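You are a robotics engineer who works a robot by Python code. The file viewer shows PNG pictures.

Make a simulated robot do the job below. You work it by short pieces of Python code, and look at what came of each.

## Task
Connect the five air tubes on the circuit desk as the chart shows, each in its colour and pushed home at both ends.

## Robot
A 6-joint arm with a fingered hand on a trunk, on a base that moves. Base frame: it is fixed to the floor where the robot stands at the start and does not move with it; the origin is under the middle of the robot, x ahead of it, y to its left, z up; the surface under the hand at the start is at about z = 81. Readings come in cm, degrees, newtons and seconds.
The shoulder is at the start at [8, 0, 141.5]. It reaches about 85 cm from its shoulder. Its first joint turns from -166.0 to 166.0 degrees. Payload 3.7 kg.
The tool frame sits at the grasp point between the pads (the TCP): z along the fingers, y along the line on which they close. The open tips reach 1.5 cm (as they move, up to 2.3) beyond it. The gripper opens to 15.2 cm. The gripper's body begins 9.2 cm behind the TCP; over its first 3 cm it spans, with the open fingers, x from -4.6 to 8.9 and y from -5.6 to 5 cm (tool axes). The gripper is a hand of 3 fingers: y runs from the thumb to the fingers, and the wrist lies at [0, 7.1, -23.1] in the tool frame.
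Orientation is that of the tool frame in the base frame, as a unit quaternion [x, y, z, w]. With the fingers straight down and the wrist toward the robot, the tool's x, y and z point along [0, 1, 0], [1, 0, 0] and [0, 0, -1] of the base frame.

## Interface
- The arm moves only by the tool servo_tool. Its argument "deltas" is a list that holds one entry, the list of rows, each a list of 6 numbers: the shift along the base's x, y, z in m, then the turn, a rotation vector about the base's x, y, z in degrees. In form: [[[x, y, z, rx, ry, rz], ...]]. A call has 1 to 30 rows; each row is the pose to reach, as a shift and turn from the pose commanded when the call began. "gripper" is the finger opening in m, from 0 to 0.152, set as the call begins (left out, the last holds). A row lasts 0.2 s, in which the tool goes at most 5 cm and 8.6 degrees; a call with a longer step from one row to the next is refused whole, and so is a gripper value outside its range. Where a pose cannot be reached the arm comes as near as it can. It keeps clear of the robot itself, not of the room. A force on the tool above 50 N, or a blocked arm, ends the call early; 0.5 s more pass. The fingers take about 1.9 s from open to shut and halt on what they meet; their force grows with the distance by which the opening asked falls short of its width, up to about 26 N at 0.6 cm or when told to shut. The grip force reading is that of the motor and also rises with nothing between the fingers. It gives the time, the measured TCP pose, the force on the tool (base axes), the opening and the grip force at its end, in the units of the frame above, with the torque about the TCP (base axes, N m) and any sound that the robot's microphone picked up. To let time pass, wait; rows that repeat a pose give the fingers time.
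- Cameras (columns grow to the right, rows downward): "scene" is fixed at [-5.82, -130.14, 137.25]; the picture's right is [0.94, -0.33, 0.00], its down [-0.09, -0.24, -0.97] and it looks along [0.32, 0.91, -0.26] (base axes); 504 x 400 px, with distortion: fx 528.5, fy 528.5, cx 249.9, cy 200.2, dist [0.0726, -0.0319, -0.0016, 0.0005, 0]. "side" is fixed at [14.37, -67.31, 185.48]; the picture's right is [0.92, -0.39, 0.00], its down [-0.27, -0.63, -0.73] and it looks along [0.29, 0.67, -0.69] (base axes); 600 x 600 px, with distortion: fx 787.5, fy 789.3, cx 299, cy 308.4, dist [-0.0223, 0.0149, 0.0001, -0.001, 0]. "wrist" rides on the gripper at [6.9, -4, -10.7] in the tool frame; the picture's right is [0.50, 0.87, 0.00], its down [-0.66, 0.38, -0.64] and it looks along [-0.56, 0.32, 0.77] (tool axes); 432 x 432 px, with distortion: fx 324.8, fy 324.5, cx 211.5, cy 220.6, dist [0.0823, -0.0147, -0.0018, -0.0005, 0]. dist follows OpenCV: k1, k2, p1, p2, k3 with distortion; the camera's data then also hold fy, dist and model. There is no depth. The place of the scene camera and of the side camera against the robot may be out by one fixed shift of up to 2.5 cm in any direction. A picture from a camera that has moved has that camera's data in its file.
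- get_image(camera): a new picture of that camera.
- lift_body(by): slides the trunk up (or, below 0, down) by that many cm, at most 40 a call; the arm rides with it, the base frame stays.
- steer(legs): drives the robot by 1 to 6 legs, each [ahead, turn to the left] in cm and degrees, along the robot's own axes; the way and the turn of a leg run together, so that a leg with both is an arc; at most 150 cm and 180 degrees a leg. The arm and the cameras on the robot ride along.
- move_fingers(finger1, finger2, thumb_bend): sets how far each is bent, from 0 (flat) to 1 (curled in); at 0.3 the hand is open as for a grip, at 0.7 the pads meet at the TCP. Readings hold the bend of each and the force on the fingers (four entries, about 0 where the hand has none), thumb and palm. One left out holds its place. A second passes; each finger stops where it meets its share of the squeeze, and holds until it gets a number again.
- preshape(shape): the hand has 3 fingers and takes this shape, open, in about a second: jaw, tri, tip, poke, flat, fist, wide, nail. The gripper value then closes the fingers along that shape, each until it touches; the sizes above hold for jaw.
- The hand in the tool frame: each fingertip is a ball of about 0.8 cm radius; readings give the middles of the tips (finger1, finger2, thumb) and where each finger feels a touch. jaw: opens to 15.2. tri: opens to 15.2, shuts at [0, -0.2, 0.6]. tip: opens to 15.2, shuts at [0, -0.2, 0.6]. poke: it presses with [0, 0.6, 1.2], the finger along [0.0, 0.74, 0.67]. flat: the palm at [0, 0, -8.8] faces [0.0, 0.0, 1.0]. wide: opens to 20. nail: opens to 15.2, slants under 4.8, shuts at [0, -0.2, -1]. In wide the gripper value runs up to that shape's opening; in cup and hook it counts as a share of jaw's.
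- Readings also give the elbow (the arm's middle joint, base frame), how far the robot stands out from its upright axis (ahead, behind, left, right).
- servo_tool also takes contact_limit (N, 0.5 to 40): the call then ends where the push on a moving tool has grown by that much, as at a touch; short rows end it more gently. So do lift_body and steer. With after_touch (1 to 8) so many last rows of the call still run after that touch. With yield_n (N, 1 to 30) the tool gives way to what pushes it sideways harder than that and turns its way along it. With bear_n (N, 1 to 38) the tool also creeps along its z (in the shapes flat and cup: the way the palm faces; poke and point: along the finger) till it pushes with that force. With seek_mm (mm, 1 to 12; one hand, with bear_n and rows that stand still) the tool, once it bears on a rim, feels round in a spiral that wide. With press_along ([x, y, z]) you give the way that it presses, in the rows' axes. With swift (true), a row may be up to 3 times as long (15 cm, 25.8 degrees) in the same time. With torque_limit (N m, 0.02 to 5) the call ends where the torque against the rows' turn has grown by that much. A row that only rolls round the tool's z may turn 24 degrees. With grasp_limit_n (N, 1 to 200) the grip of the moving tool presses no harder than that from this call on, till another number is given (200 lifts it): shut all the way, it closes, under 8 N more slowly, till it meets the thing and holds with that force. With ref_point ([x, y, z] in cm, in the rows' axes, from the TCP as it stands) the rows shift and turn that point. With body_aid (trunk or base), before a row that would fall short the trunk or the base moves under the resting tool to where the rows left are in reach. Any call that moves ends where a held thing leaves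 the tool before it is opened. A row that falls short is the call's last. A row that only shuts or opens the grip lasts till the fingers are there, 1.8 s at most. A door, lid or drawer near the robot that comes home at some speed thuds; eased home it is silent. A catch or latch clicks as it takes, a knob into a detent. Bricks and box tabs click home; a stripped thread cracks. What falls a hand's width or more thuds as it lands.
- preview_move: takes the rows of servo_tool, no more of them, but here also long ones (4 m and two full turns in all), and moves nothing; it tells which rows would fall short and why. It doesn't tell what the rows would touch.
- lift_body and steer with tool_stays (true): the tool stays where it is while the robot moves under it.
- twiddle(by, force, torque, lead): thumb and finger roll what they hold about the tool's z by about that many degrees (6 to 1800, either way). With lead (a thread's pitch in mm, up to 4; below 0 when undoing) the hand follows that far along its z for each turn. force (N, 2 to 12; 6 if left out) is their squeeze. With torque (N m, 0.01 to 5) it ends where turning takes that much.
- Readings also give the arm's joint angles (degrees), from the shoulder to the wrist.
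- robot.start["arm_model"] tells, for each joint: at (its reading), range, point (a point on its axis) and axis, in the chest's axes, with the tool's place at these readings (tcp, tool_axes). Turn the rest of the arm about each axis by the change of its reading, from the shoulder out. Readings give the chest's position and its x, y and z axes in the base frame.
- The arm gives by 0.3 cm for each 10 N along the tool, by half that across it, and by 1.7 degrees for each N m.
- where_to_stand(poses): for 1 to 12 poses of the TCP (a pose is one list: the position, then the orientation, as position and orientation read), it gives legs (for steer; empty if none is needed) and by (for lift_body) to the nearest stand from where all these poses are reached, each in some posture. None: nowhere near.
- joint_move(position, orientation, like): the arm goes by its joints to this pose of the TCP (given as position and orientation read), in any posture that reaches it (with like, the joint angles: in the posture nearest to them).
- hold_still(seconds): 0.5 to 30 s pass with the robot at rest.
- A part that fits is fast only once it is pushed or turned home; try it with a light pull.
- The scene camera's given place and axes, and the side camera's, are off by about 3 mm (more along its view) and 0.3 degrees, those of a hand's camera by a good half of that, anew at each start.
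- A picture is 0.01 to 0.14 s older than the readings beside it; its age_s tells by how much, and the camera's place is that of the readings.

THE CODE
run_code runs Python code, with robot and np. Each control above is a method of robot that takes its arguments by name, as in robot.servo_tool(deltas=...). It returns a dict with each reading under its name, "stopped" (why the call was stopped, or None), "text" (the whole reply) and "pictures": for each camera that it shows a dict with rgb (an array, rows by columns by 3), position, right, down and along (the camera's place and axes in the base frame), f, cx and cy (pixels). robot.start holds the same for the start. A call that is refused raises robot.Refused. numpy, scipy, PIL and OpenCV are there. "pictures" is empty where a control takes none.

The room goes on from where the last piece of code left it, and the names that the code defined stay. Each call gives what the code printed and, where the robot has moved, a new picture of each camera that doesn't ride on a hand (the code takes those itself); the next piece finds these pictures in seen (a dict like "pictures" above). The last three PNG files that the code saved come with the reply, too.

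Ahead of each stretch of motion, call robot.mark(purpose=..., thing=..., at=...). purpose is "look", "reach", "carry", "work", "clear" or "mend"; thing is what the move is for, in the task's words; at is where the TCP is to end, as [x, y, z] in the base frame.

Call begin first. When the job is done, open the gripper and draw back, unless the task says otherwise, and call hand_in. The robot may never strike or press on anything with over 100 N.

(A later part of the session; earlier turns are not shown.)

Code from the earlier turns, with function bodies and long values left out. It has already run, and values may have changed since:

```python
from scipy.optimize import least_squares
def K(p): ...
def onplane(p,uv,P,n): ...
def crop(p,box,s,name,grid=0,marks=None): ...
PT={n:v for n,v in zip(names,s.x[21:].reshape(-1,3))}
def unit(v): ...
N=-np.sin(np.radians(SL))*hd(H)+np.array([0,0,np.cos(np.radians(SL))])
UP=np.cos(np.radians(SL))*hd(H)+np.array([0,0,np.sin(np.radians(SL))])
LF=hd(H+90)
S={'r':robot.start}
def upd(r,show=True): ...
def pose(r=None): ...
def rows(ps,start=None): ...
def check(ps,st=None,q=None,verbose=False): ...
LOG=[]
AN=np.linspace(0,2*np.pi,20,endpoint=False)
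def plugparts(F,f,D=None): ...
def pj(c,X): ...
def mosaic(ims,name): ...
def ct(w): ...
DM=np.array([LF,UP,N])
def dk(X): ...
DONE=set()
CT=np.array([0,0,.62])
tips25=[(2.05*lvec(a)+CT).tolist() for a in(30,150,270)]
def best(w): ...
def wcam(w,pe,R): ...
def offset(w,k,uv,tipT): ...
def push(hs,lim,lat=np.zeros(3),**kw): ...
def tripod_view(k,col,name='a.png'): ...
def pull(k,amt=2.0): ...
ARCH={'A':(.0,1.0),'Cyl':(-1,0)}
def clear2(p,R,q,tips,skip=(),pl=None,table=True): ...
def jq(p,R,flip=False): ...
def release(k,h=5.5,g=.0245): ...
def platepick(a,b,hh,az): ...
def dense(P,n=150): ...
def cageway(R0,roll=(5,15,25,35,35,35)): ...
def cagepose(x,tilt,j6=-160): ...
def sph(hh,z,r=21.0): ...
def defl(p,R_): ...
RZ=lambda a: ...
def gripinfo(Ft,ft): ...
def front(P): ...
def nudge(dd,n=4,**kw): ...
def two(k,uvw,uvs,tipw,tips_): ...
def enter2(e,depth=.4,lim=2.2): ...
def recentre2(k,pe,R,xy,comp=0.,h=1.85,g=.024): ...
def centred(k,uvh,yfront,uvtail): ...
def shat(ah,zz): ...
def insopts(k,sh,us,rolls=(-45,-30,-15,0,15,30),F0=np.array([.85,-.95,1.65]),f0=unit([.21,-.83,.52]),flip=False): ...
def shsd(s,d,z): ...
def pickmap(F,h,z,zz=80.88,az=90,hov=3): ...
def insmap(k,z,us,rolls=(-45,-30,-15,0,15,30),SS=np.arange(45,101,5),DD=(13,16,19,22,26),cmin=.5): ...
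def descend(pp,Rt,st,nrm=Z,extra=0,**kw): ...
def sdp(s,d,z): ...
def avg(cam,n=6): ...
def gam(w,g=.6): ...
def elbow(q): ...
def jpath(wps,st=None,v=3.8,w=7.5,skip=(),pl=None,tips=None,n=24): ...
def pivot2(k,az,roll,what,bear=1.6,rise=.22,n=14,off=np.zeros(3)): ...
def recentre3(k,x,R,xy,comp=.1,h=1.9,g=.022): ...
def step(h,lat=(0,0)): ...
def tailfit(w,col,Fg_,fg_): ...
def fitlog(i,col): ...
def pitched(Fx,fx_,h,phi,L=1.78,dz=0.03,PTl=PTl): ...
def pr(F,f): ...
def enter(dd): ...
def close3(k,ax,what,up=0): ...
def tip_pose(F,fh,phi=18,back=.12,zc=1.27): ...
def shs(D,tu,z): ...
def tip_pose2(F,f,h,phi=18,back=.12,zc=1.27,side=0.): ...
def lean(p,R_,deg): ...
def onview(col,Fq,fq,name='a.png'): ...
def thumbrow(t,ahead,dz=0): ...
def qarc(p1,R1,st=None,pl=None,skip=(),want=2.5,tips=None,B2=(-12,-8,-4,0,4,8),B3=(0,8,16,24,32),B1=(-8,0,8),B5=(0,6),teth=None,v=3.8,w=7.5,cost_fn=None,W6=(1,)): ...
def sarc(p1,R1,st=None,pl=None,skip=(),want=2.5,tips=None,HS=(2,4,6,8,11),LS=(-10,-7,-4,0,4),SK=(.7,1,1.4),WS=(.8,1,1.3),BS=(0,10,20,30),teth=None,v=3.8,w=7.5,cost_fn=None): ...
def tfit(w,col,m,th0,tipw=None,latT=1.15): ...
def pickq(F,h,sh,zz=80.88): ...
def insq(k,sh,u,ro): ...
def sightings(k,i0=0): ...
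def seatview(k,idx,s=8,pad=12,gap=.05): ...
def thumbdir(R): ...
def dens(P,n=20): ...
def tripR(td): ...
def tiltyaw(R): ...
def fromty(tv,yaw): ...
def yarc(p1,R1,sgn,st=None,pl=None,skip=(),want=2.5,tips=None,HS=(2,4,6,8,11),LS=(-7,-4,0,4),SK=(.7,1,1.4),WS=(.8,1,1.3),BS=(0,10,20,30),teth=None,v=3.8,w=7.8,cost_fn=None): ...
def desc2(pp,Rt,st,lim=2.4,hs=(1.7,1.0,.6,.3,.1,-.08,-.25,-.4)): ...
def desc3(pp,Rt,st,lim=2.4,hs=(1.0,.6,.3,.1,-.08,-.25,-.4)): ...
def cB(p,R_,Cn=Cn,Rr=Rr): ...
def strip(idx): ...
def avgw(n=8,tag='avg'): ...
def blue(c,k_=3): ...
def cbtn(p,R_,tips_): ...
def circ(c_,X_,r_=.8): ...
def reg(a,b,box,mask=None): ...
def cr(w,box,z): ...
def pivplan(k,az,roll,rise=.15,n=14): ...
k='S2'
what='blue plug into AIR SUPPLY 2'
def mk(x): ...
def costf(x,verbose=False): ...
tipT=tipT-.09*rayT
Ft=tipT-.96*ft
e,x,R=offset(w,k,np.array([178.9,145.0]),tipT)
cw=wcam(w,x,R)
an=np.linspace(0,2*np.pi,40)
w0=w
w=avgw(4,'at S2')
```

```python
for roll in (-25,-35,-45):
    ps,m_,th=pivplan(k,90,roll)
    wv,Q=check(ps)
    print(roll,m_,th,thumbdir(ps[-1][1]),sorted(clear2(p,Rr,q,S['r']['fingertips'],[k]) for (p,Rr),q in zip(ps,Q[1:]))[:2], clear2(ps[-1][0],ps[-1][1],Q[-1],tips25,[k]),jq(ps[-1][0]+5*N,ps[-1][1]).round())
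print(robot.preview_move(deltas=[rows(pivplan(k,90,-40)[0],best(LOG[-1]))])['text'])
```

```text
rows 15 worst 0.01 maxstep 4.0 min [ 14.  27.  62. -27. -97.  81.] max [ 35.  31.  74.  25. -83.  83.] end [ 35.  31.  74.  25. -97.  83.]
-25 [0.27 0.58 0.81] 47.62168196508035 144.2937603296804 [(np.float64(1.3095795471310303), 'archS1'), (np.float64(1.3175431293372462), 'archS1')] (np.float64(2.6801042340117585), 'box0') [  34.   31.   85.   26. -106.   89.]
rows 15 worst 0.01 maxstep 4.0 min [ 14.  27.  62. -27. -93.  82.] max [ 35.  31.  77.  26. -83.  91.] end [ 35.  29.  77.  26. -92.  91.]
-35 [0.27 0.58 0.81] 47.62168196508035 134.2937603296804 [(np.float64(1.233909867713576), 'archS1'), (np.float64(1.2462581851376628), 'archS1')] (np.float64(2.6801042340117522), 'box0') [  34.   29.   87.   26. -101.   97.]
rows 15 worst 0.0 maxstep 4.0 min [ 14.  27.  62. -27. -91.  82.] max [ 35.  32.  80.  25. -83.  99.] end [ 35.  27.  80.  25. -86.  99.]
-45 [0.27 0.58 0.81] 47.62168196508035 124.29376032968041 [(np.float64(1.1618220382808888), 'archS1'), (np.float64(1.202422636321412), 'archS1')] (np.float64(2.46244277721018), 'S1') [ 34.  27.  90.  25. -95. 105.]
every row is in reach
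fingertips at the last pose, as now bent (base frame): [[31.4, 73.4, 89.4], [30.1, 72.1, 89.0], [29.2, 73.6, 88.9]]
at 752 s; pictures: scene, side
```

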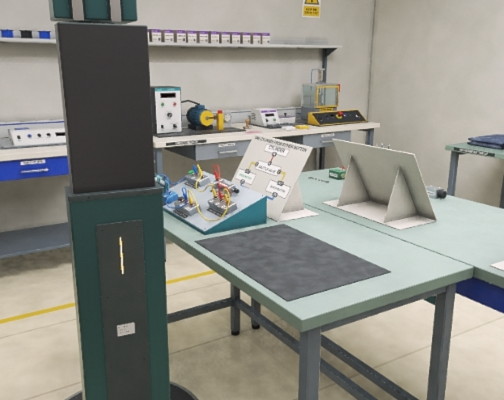

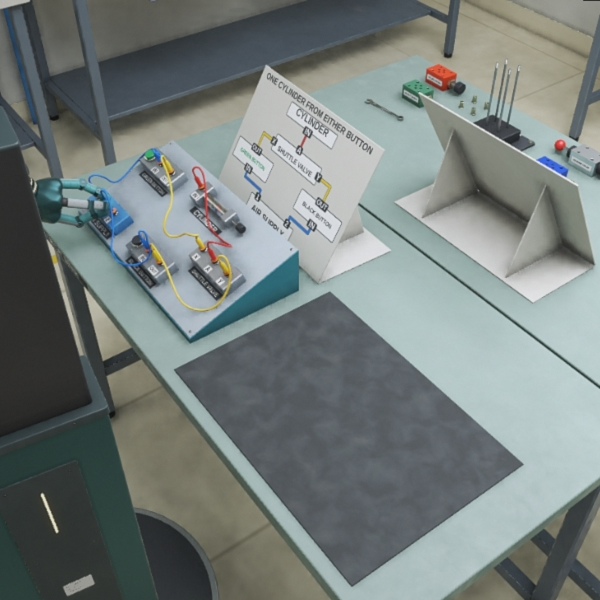

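```python
w,c,pe,R=pivot2(k,90,-40,what,bear=2.0,rise=.15)
crop(gam(w,.7),(175,145,255,245),8,'b.png',5)
```

```text
pinch-port [ 0.43 -0.09  2.53] [0.27 0.58 0.81]
rows 15 worst 0.01 maxstep 4.0 min [ 14.  27.  62. -27. -92.  82.] max [ 35.  31.  78.  26. -83.  95.] end [ 35.  28.  78.  26. -89.  95.]
[(np.float64(1.1964008546376805), 'archS1'), (np.float64(1.2219067506685424), 'archS1')]
{'stopped': 'stopped in row 15: the held thing left the tool; the commanded pose is now the measured one', 'time': 755.8, 'position': [29.94, 72.87, 89.59], 'wrist_force': [-0.4, 0.3, 0.8], 'moment': [0.01, 0.04, -0.01], 'finger_gap': 0.45, 'grasp_force': 0.6, 'bend': [0.69, 0.71, 0.68], 'finger forces': [0.7, 0.0, 0.1, 0.0, 0.0, 0.1], 'fingertips': [[0.94, 0.54, 0.6], [-0.64, 0.34, 0.47], [-0.03, -1.17, 0.54]], 'joint angles': [35.7, 28.2, 0.0, 77.5, 25.9, -88.5, 94.2]}
  > touch: [[0.26, 0.89, 0.79], -, -]
  > joints allow a turn about the tool's z of: [70.0, -70.0]
  > stopped in row 15: the held thing left the tool; the commanded pose is now the measured one
force [ 0.38 -0.03  0.86]
centre-port [ 0.67 -0.58  2.46] z [ 0.   -0.01 -1.  ]
port axis in tool [0.04 0.9  3.08]
at 756 s; pictures: scene, side, a.png, b.png
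```

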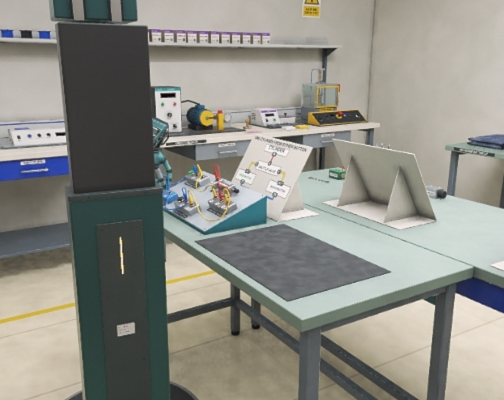

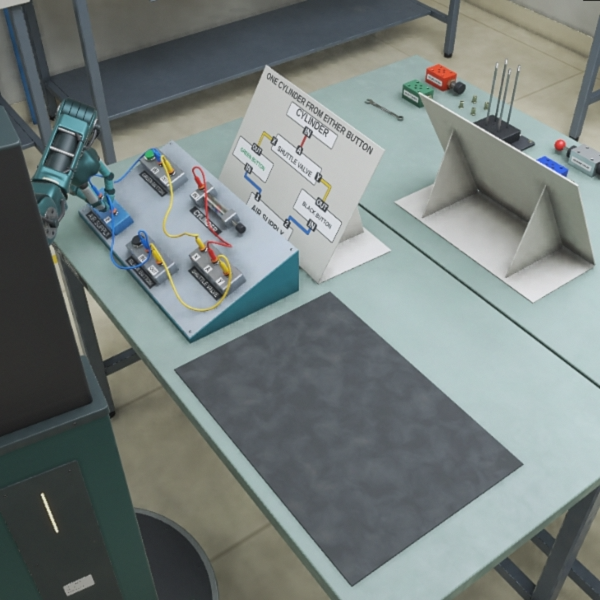

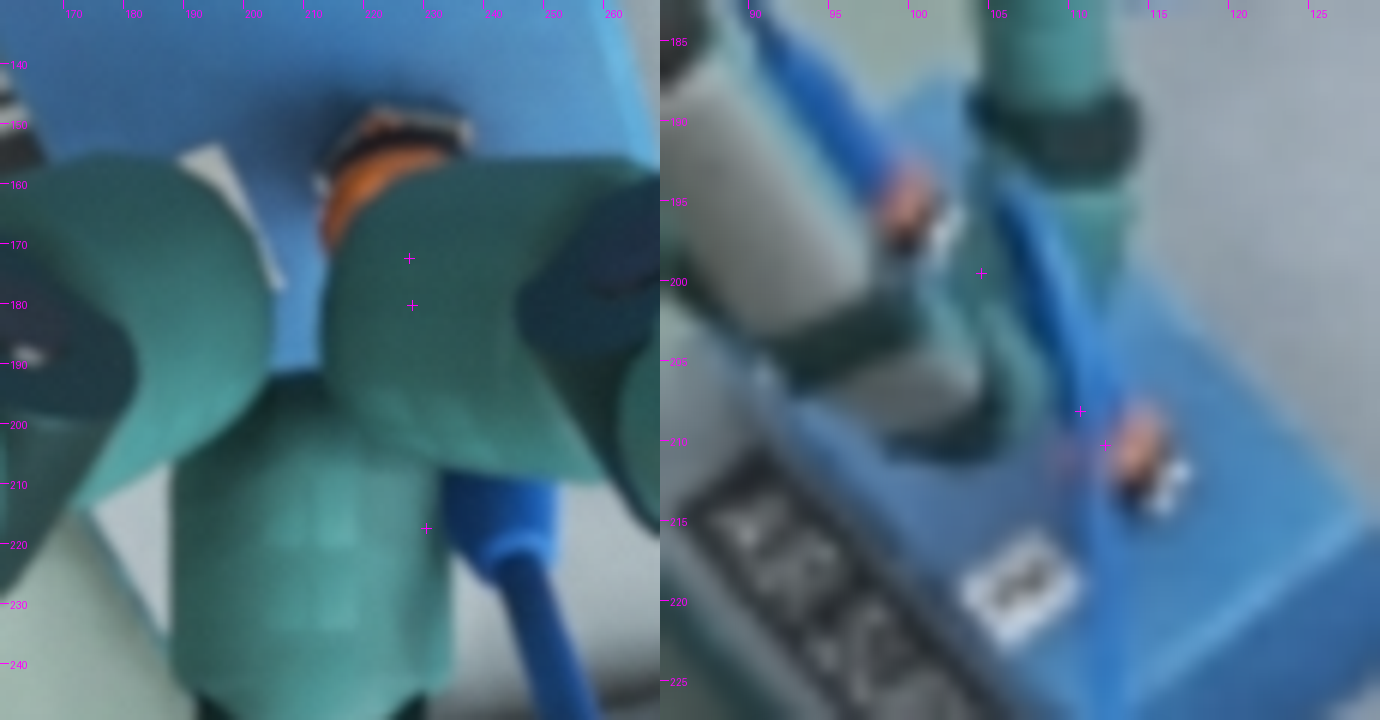

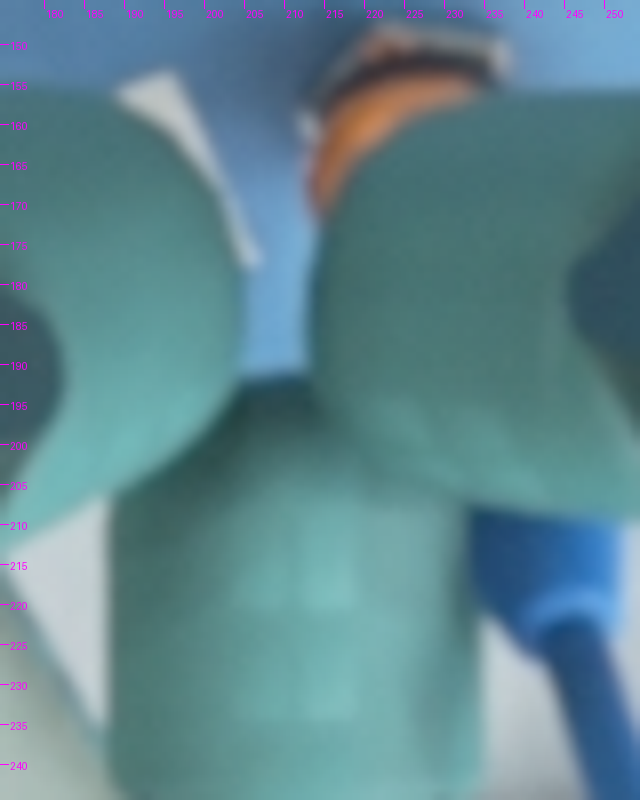

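```python
w=avgw(4,'tripod S2');pe,R=best(w);c=wcam(w,pe,R)
uvh=np.array([227.0,166.8])
e_,x,R=offset(w,k,uvh,np.zeros(3)); a=R.T@(PT[k]-x);print(a)
cx_=wcam(w,x,R)
for g in (.6,.7,.8,.9):
    def res(v):
        d=unit(N+v[0]*LF+v[1]*UP);return pj(cx_,PT[k]+(g+2.8)*d)[0]-np.array([246.3,223.5])
    v=least_squares(res,[0,0]).x;d=unit(N+v[0]*LF+v[1]*UP);dt=R.T@d
    print(g,v,np.degrees(np.arccos(d@N)).round(1),a+dt*(.62-a[2])/dt[2])
sd_=avg('side',4)
mosaic([crop(gam(w,.8),(120,100,380,360),3.5,None,20),crop(sd_,(70,150,170,280),7,None,10)],'a.png')
```

```text
tip-port [ 0.43 -0.62  3.22] (readings only [ 0.67 -0.58  3.08] )
[0.22 0.74 3.22]
0.6 [-0.37  0.12] 21.3 [-0.15  1.68  0.62]
0.7 [-0.32  0.12] 18.8 [-0.06  1.57  0.62]
0.8 [-0.27  0.13] 16.6 [0.02 1.48 0.62]
0.9 [-0.23  0.13] 14.8 [0.09 1.41 0.62]
at 756 s; pictures: a.png
```

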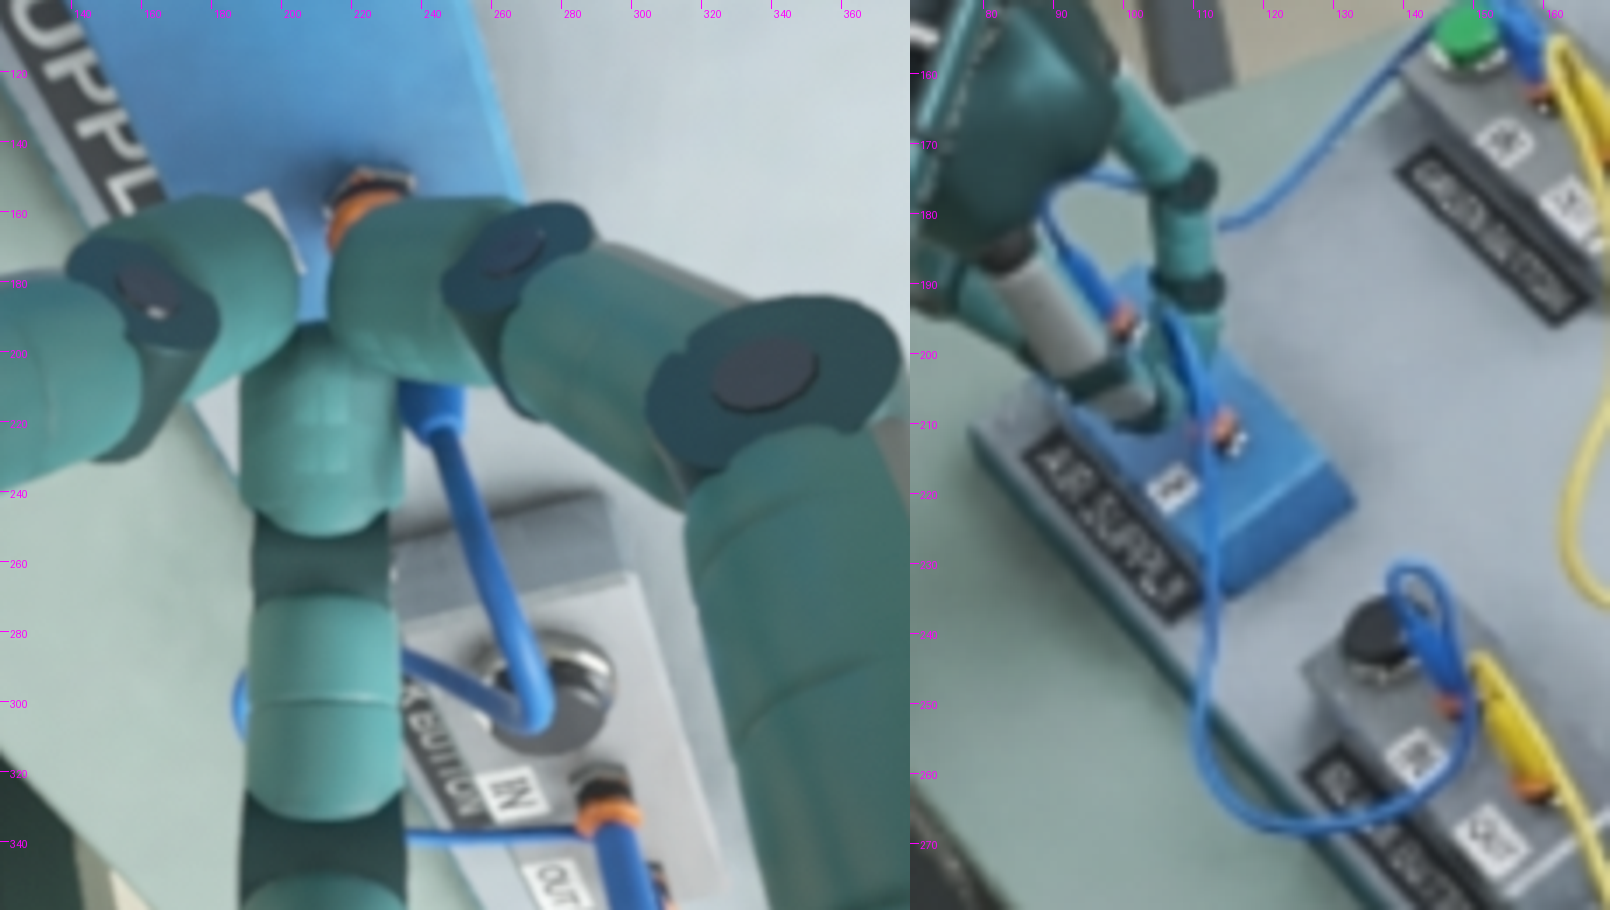

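```python
robot.mark(purpose='work',thing=what,at=(pose()[0]+R@np.array([.1,1.15,.6])).tolist())
d=R@np.array([.1,1.13,0]);d-=(d@N)*N;d=d+N*(2.0-(x+R@CT-PT[k])@N);print(d@DM.T)
r=upd(robot.servo_tool(deltas=[[[*(d*t/100).tolist(),0,0,0] for t in (0,0,.03,.3,.7,1,1)]],gripper=.0235))
w,c,pe,R=tripod_view(k,None);crop(gam(w,.7),(175,145,255,245),8,'b.png',5)
```

```text
[-0.81  0.79 -0.6 ]
{'stopped': None, 'time': 757.9, 'position': [31.09, 72.24, 89.23], 'wrist_force': [-0.1, -0.2, -0.3], 'moment': [-0.02, 0.01, 0.0], 'finger_gap': 2.4, 'grasp_force': 0.1, 'bend': [0.64, 0.64, 0.64], 'finger forces': [0.0, 0.0, 0.0, 0.1, 0.0, 0.0], 'fingertips': [[1.79, 0.98, 0.66], [-1.74, 1.04, 0.58], [-0.06, -2.01, 0.54]], 'joint angles': [37.3, 28.5, 0.0, 76.3, 26.4, -88.5, 92.5]}
  > joints allow a turn about the tool's z of: [70.0, -270.0]
centre-port [-0.12  0.27  1.84] z [ 0.   -0.01 -1.  ]
at 758 s; pictures: scene, side, a.png, b.png
```

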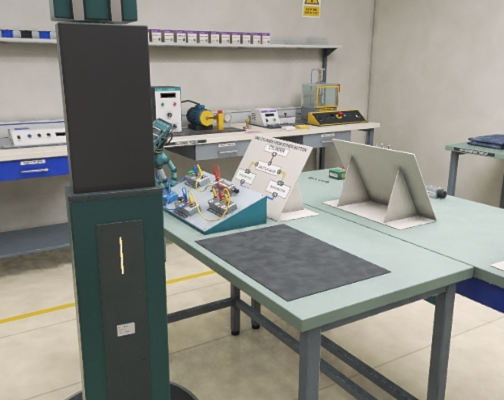

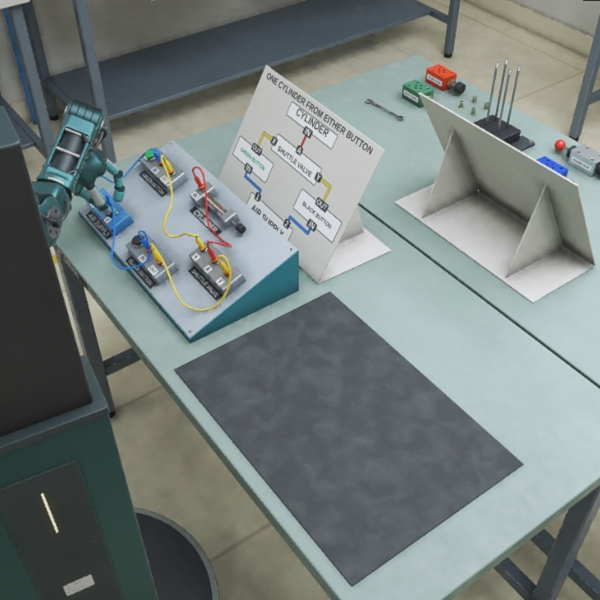

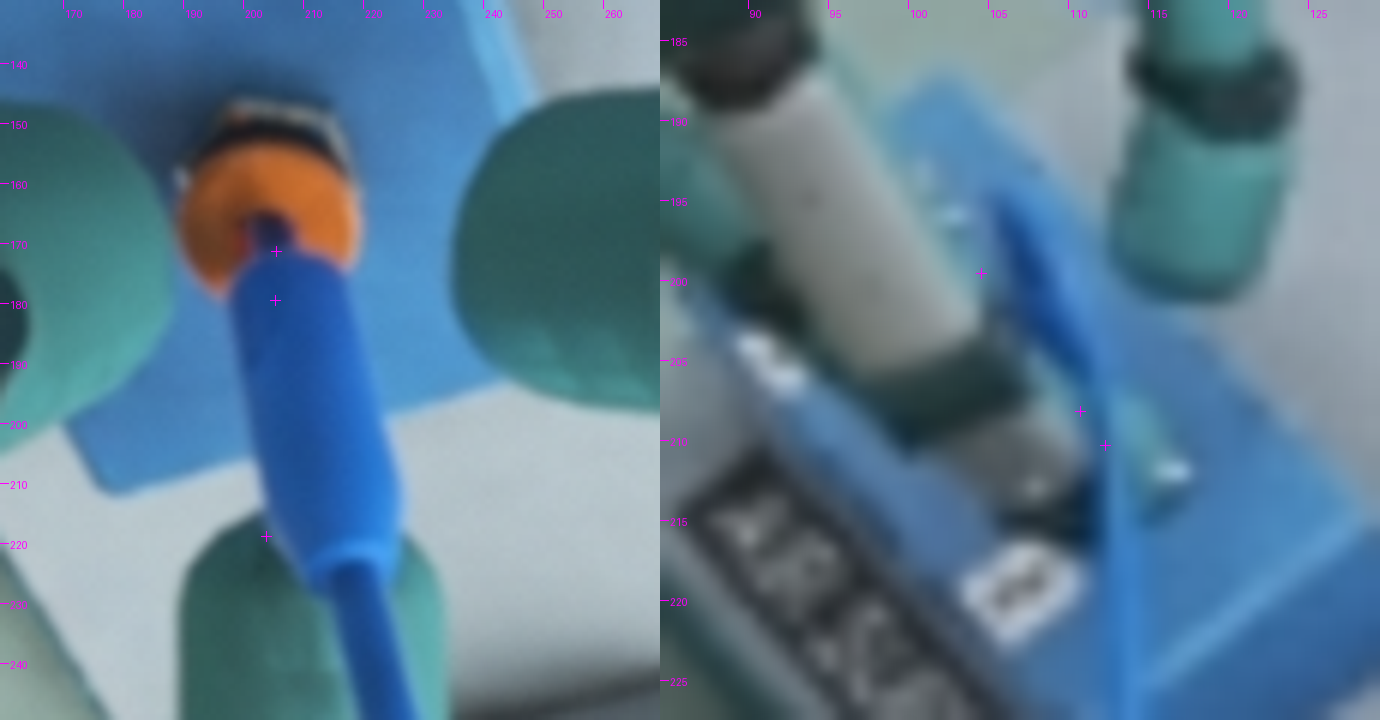

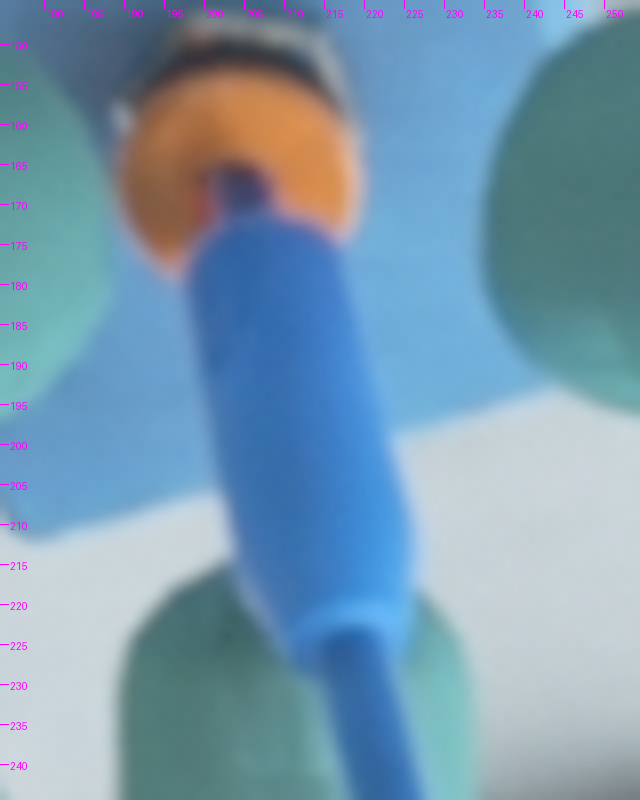

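```python
ax=centred(k,np.array([204.4,167.6]),171.0,np.array([218.,224.]))
e_,x,R=offset(w,k,np.array([204.4,167.6]),np.zeros(3)); a=R.T@(PT[k]-x);print(a)
cx_=wcam(w,x,R)
for g in (.7,.8,.9,1.):
    def res(v):
        d=unit(N+v[0]*LF+v[1]*UP);return pj(cx_,PT[k]+(g+2.8)*d)[0]-np.array([218,224.])
    v=least_squares(res,[0,0]).x;d=unit(N+v[0]*LF+v[1]*UP);dt=R.T@d
    ring=plugparts(PT[k]+g*d,-d)[0][:2*len(AN)]
    print(g,v,np.degrees(np.arccos(d@N)).round(1),a+dt*(.62-a[2])/dt[2],pj(cx_,ring)[:,1].min())
```

```text
gap 0.85 tilt 11.5 axis at tips [-0.   -0.05  0.62] port [ 0.03 -0.41  2.46] [-0.27  0.    0.1   0.57]
tip-port [-0.29  0.27  2.55] (readings only [-0.12  0.27  2.46] )
[-0.02 -0.39  2.55]
0.7 [-0.22  0.11] 13.9 [-0.14  0.07  0.62] 169.75382086935545
0.8 [-0.19  0.11] 12.4 [-0.08  0.03  0.62] 170.5128258501489
0.9 [-0.16  0.12] 11.1 [-0.04 -0.01  0.62] 171.22835909069826
1.0 [-0.13  0.13] 10.1 [ 0.   -0.05  0.62] 171.90222369528993
at 758 s; pictures: none, as the robot has not moved
```

```python
r=close3(k,np.array([-.03,-.04,.62]),what,up=0)
w,c,pe,R=tripod_view(k,None);crop(gam(w,.7),(175,140,255,240),8,'b.png',5)
```

```text
{'stopped': None, 'time': 759.7, 'position': [30.9, 72.34, 89.09], 'wrist_force': [-0.1, 1.7, 0.0], 'moment': [0.07, 0.04, -0.01], 'finger_gap': 0.43, 'grasp_force': 17.9, 'bend': [0.69, 0.69, 0.69], 'finger forces': [16.2, 17.8, 0.1, 0.0, 17.8, 0.0], 'fingertips': [[0.94, 0.45, 0.62], [-0.91, 0.5, 0.56], [0.0, -1.02, 0.63]], 'joint angles': [37.3, 28.3, 0.0, 76.5, 26.5, -88.4, 92.4]}
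  > mean force: [-1.06, 0.7, 0.03]
  > touch: [[0.38, 0.31, 0.53], [-0.51, 0.36, 0.62], [-0.14, -0.44, 0.79]]
  > joints allow a turn about the tool's z of: [70.0, -270.0]
[ 1.68  0.27 -0.1 ]
centre-port [-0.1   0.13  1.79] z [ 0. -0. -1.]
at 760 s; pictures: scene, side, a.png, b.png
```

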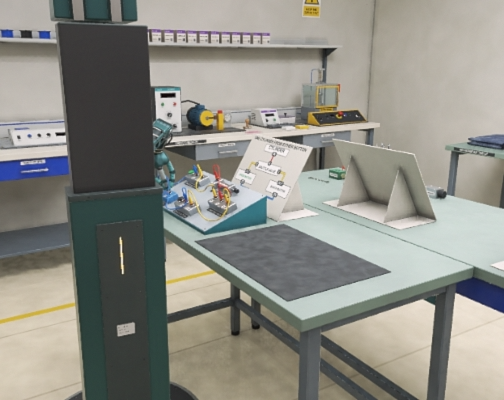

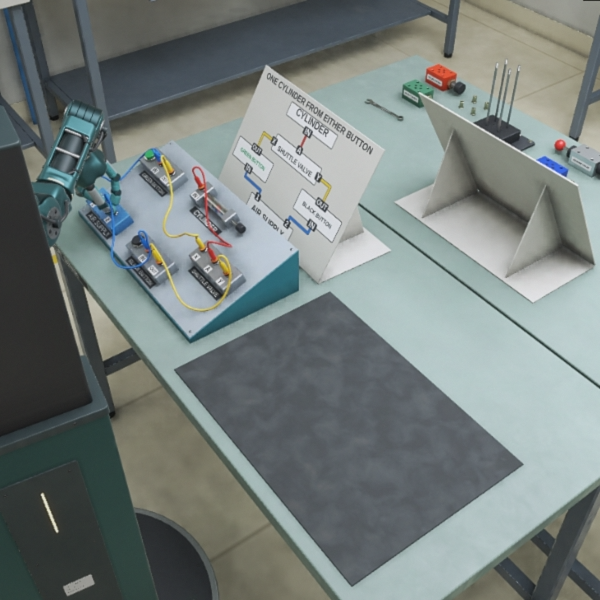

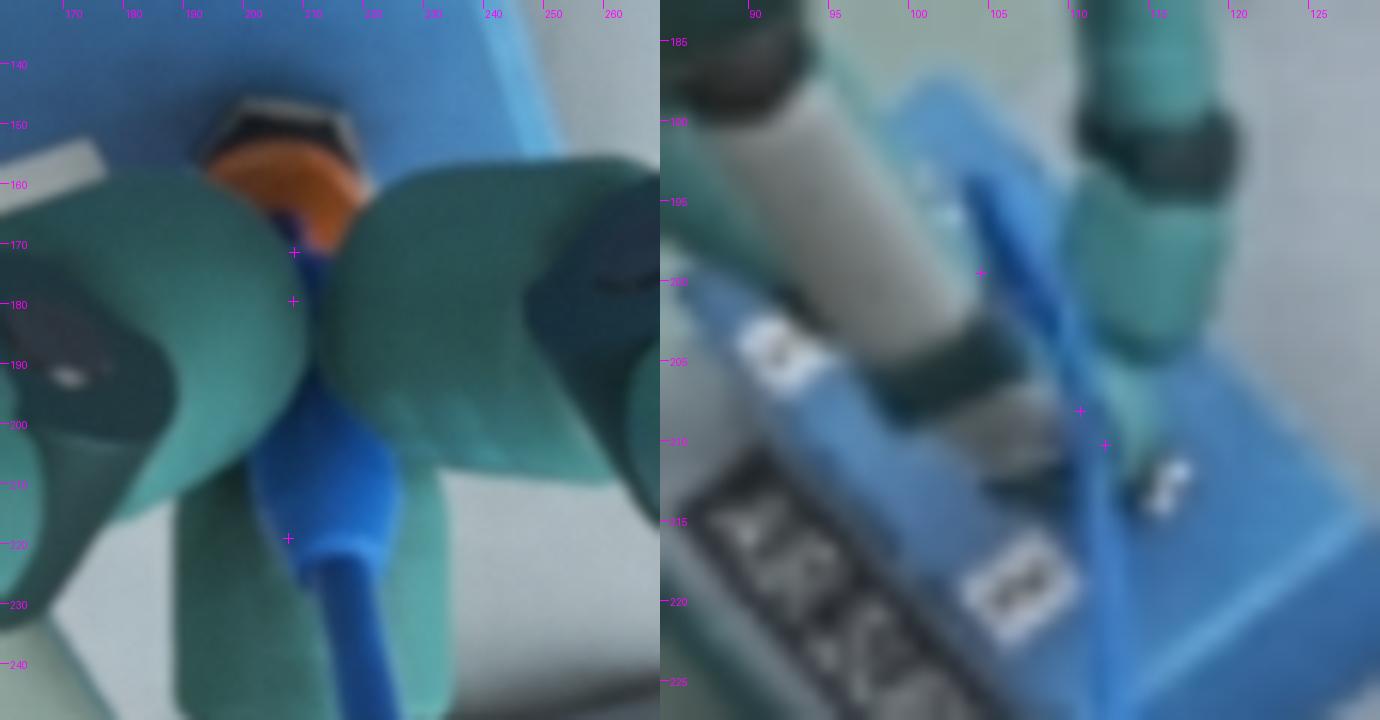

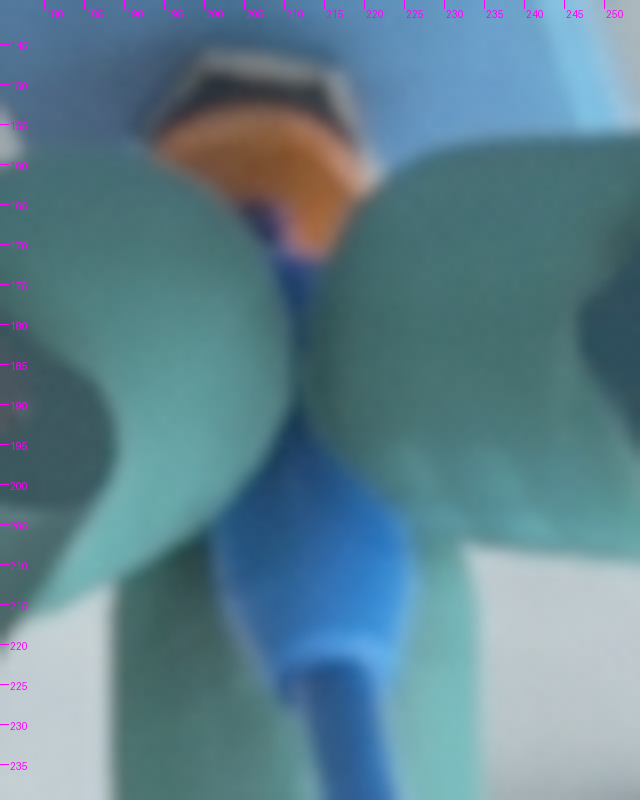

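```python
e_,x,R=offset(w,k,np.array([206.3,167.3]),np.zeros(3)); a=R.T@(PT[k]-x);print(a)
lat=R@np.array([a[0],a[1],0]);lat-=(lat@N)*N;print(lat@DM.T)
robot.mark(purpose='work',thing=what,at=(pose()[0]+lat-.7*N).tolist())
h0=dk(pose()[0])[0,2]
r=push([-.05,-.3,-.7,-1.1,-1.5,-1.9,-2.15,-2.15],26,lat,gripper=0)
print(np.array(r['wrist_force'])@DM.T,dk(pose()[0])[0,2]-h0)
w,c,pe,R=tripod_view(k,None);crop(gam(w,.7),(175,140,255,240),8,'b.png',5)
```

```text
tip-port [-0.3   0.17  2.51] (readings only [-0.1   0.13  2.41] )
[ 0.06 -0.33  2.51]
[ 0.29 -0.16  0.  ]
{'stopped': None, 'time': 761.5, 'position': [31.07, 72.75, 88.3], 'wrist_force': [-7.4, -5.2, 23.6], 'moment': [-0.08, -0.04, -0.03], 'finger_gap': 0.62, 'grasp_force': 25.8, 'bend': [0.7, 0.69, 0.69], 'finger forces': [28.4, 32.9, 0.1, 0.1, 30.1, 0.1], 'fingertips': [[0.82, 0.45, 0.5], [-0.85, 0.49, 0.51], [-0.01, -0.87, 0.52]], 'joint angles': [37.2, 29.4, 0.0, 72.1, 26.5, -85.1, 90.9]}
  > touch: [[0.39, 0.27, 0.52], [-0.55, 0.28, 0.53], [-0.13, -0.36, 0.49]]
  > joints allow a turn about the tool's z of: [70.0, -270.0]
  > heard: snap
[-3.4   0.2  25.04] -0.8305548772442479
centre-port [0.3  0.01 0.89] z [ 0.01  0.   -1.  ]
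at 762 s; pictures: scene, side, a.png, b.png
```

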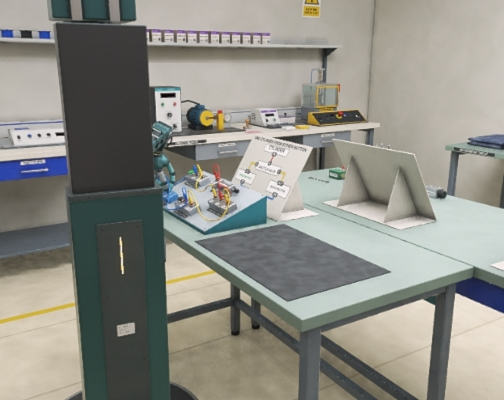

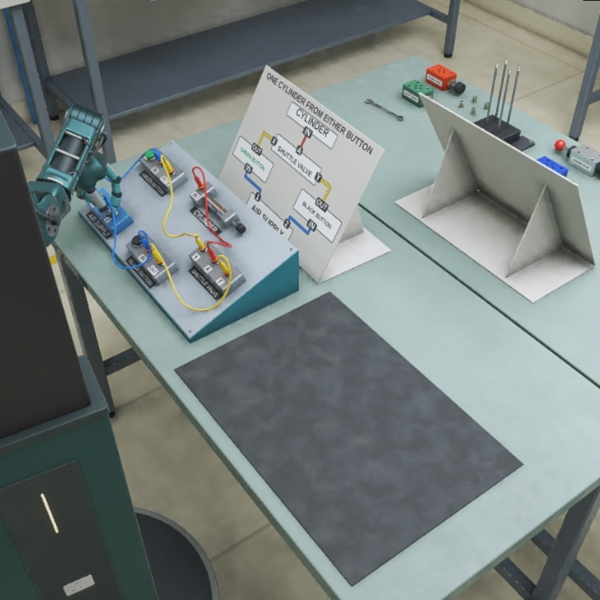

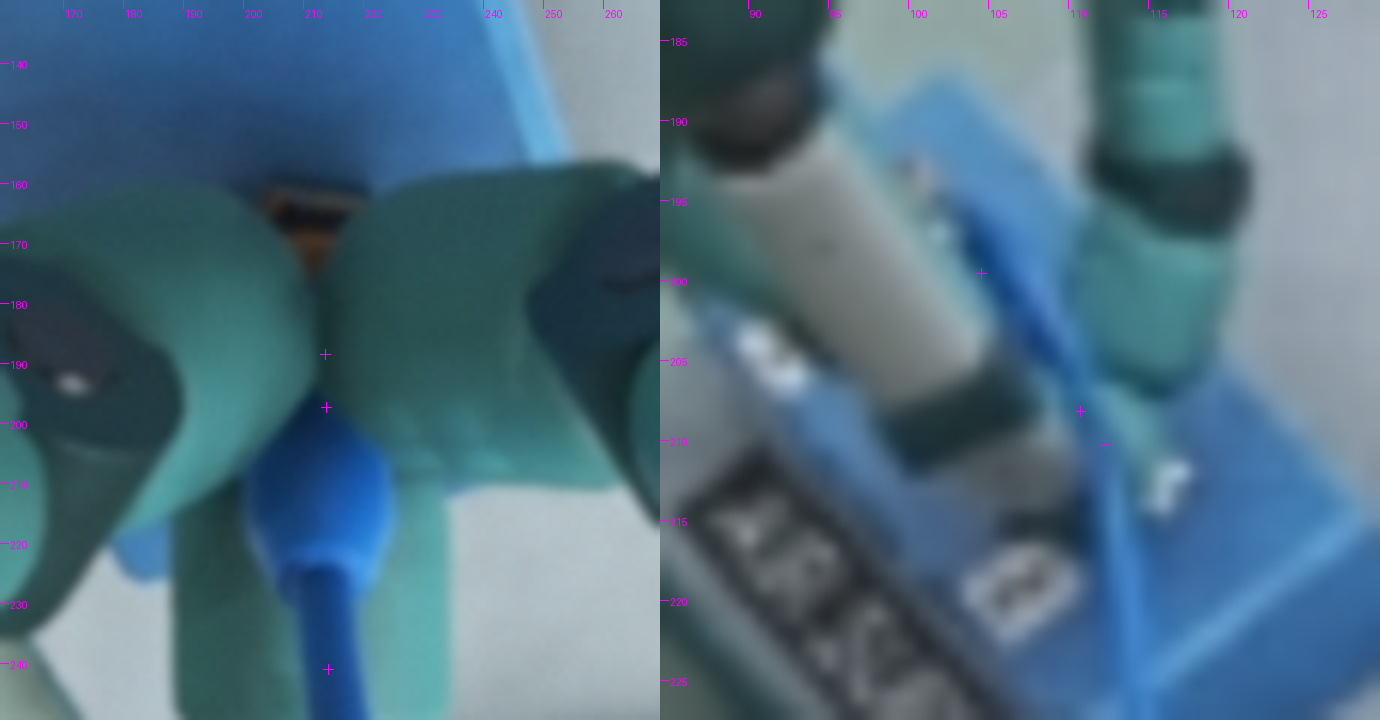

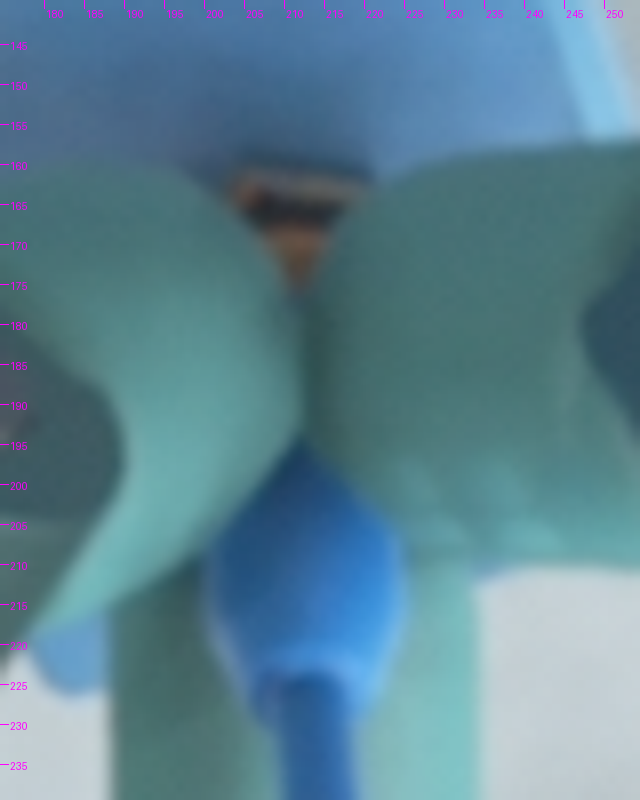

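```python
H_=onplane(c,np.array([211.3,182.5]),PT[k],N)
for g in (0,.1,.2): print(g,pj(c,H_+(g+2.8)*N))
r=pull(k,(25+5.5)/14.8)
w,c,pe,R=tripod_view(k,None);crop(gam(w,.7),(175,140,255,240),8,'b.png',5)
```

```text
0 [[211.29 222.38]]
0.1 [[211.29 224.06]]
0.2 [[211.29 225.76]]
{'stopped': None, 'time': 762.9, 'position': [31.05, 72.58, 88.6], 'wrist_force': [3.4, 1.4, -2.5], 'moment': [-0.03, -0.05, 0.03], 'finger_gap': 0.52, 'grasp_force': 26.0, 'bend': [0.7, 0.69, 0.69], 'finger forces': [21.3, 24.1, 0.1, 0.0, 21.7, 0.0], 'fingertips': [[0.82, 0.45, 0.5], [-0.92, 0.48, 0.6], [0.0, -0.82, 0.6]], 'joint angles': [36.9, 28.6, 0.0, 74.9, 26.2, -87.2, 92.4]}
  > mean force: [3.22, 1.55, -3.46]
  > touch: [[0.43, 0.39, 0.42], [-0.55, 0.29, 0.58], [-0.11, -0.43, 0.62]]
  > joints allow a turn about the tool's z of: [70.0, -270.0]
[ 0.6   2.55 -3.59] travel 0.3016522946341229
centre-port [0.13 0.11 1.14] z [-0.   -0.01 -1.  ]
at 763 s; pictures: scene, side, a.png, b.png
```

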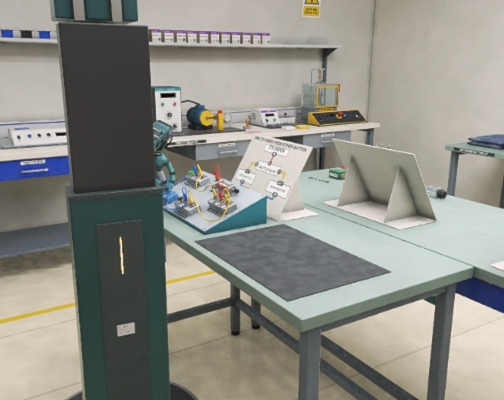

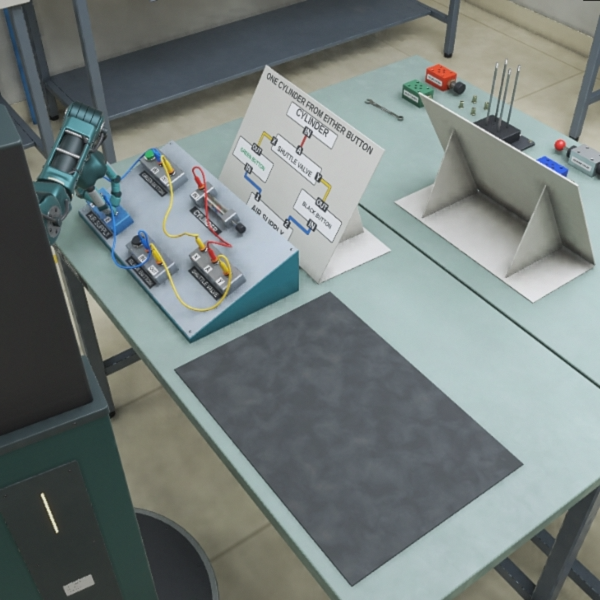

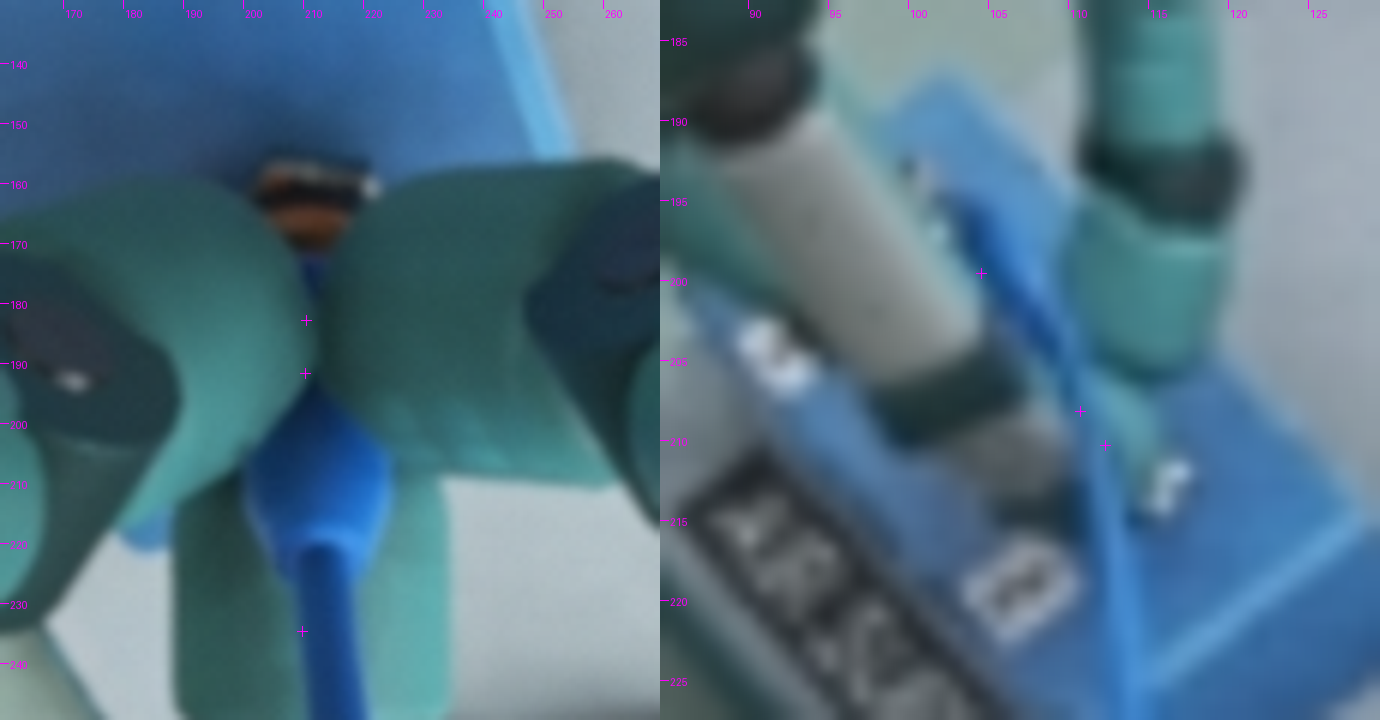

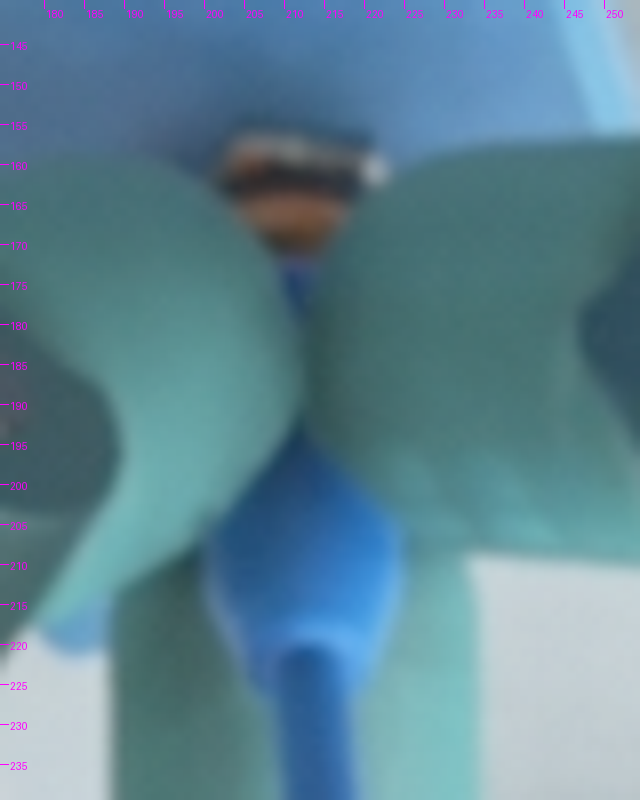

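```python
w0=avgw(3,'pull S2')
r=pull(k,.17);print(np.array(r['mean force'])@DM.T)
w=avgw(3,'pull S2')
print('port',reg(w0,w,(202,152,222,168)),'tail',reg(w0,w,(203,212,224,228)))
mosaic([crop(gam(w0,.7),(175,140,255,240),8,None,5),crop(gam(w,.7),(175,140,255,240),8,None,5)],'a.png')
```

```text
{'stopped': None, 'time': 764.2, 'position': [31.01, 72.53, 88.63], 'wrist_force': [5.1, 1.7, -4.6], 'moment': [0.03, -0.02, 0.0], 'finger_gap': 0.52, 'grasp_force': 25.8, 'bend': [0.7, 0.69, 0.69], 'finger forces': [21.8, 23.4, 0.1, 0.0, 21.5, 0.1], 'fingertips': [[0.89, 0.38, 0.49], [-0.92, 0.48, 0.6], [0.0, -0.82, 0.6]], 'joint angles': [36.9, 28.4, 0.0, 75.4, 26.1, -87.4, 92.4]}
  > mean force: [4.94, 2.08, -4.4]
  > touch: [[0.42, 0.35, 0.4], [-0.52, 0.29, 0.62], [-0.05, -0.5, 0.7]]
  > joints allow a turn about the tool's z of: [70.0, -270.0]
[ 0.51  3.46 -6.15] travel 0.045367835784378974
[ 0.92  3.46 -5.94]
port (array([ 0.66, -1.17]), 5.6) tail (array([-0.24,  0.12]), 3.1)
at 764 s; pictures: scene, side, a.png
```

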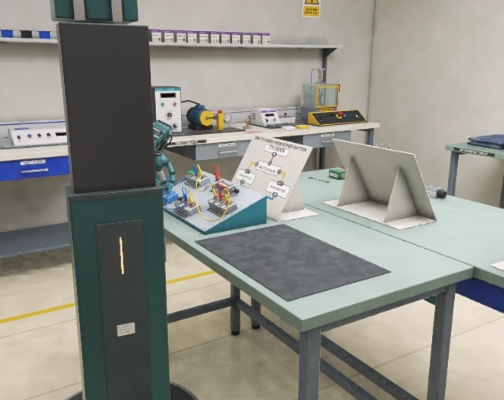

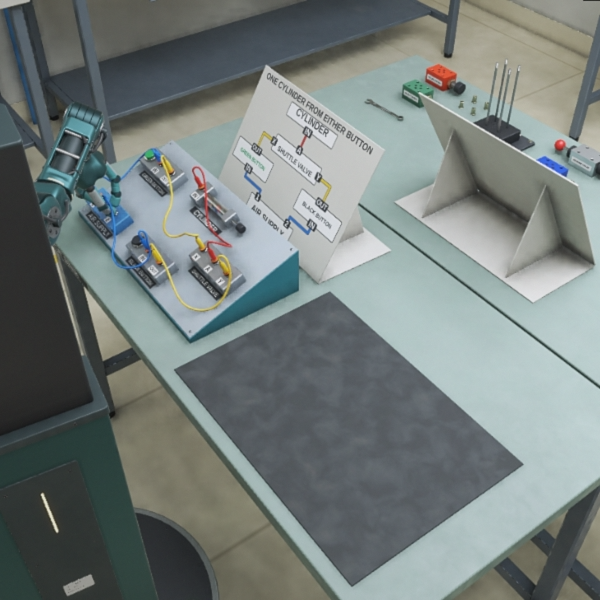

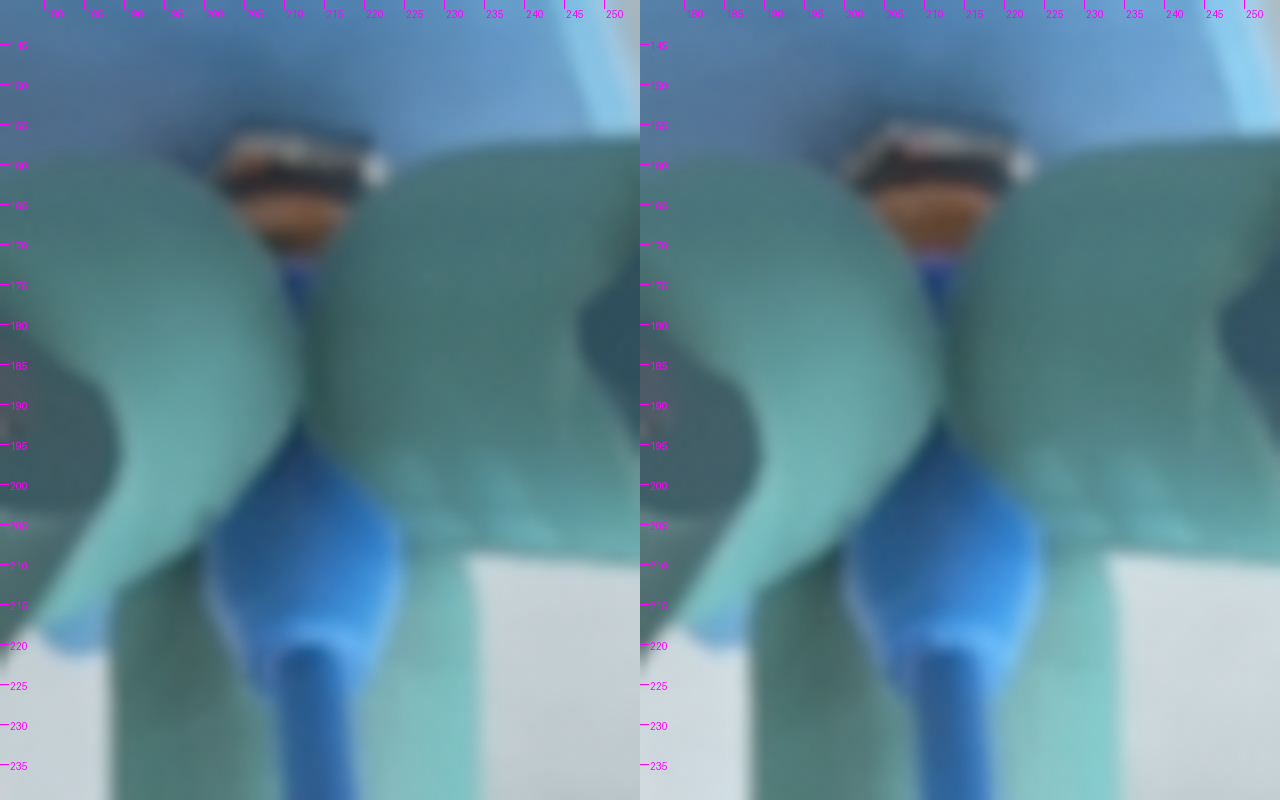

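```python
print(jq(pose()[0]+8*N,pose()[1]))
r=release(k,8.0)
DONE.add('S2');ARCH['S2']=(-0.8,0.0)
w=avgw(6,'released S2');pe,R=best(w);c=wcam(w,pe,R)
crop(gam(w,.8),(0,0,432,432),2.3,'b.png')
sd_=avg('side',8);crop(sd_,(70,135,270,325),7,'a.png',10)
```

```text
[  34.53   28.31   92.26   25.98 -101.65  101.78]
{'stopped': None, 'time': 766.1, 'position': [28.2, 71.91, 96.22], 'wrist_force': [-0.6, -0.8, 0.2], 'moment': [0.01, 0.02, 0.02], 'finger_gap': 2.54, 'grasp_force': 0.0, 'bend': [0.63, 0.63, 0.63], 'finger forces': [0.0, 0.0, 0.1, 0.0, 0.0, 0.0], 'fingertips': [[1.8, 0.93, 0.61], [-1.73, 1.07, 0.63], [-0.03, -2.08, 0.59]], 'joint angles': [34.4, 28.5, 0.0, 92.0, 26.1, -101.3, 101.7]}
  > joints allow a turn about the tool's z of: [70.0, -20.0]
at 766 s; pictures: scene, side, b.png, a.png
```

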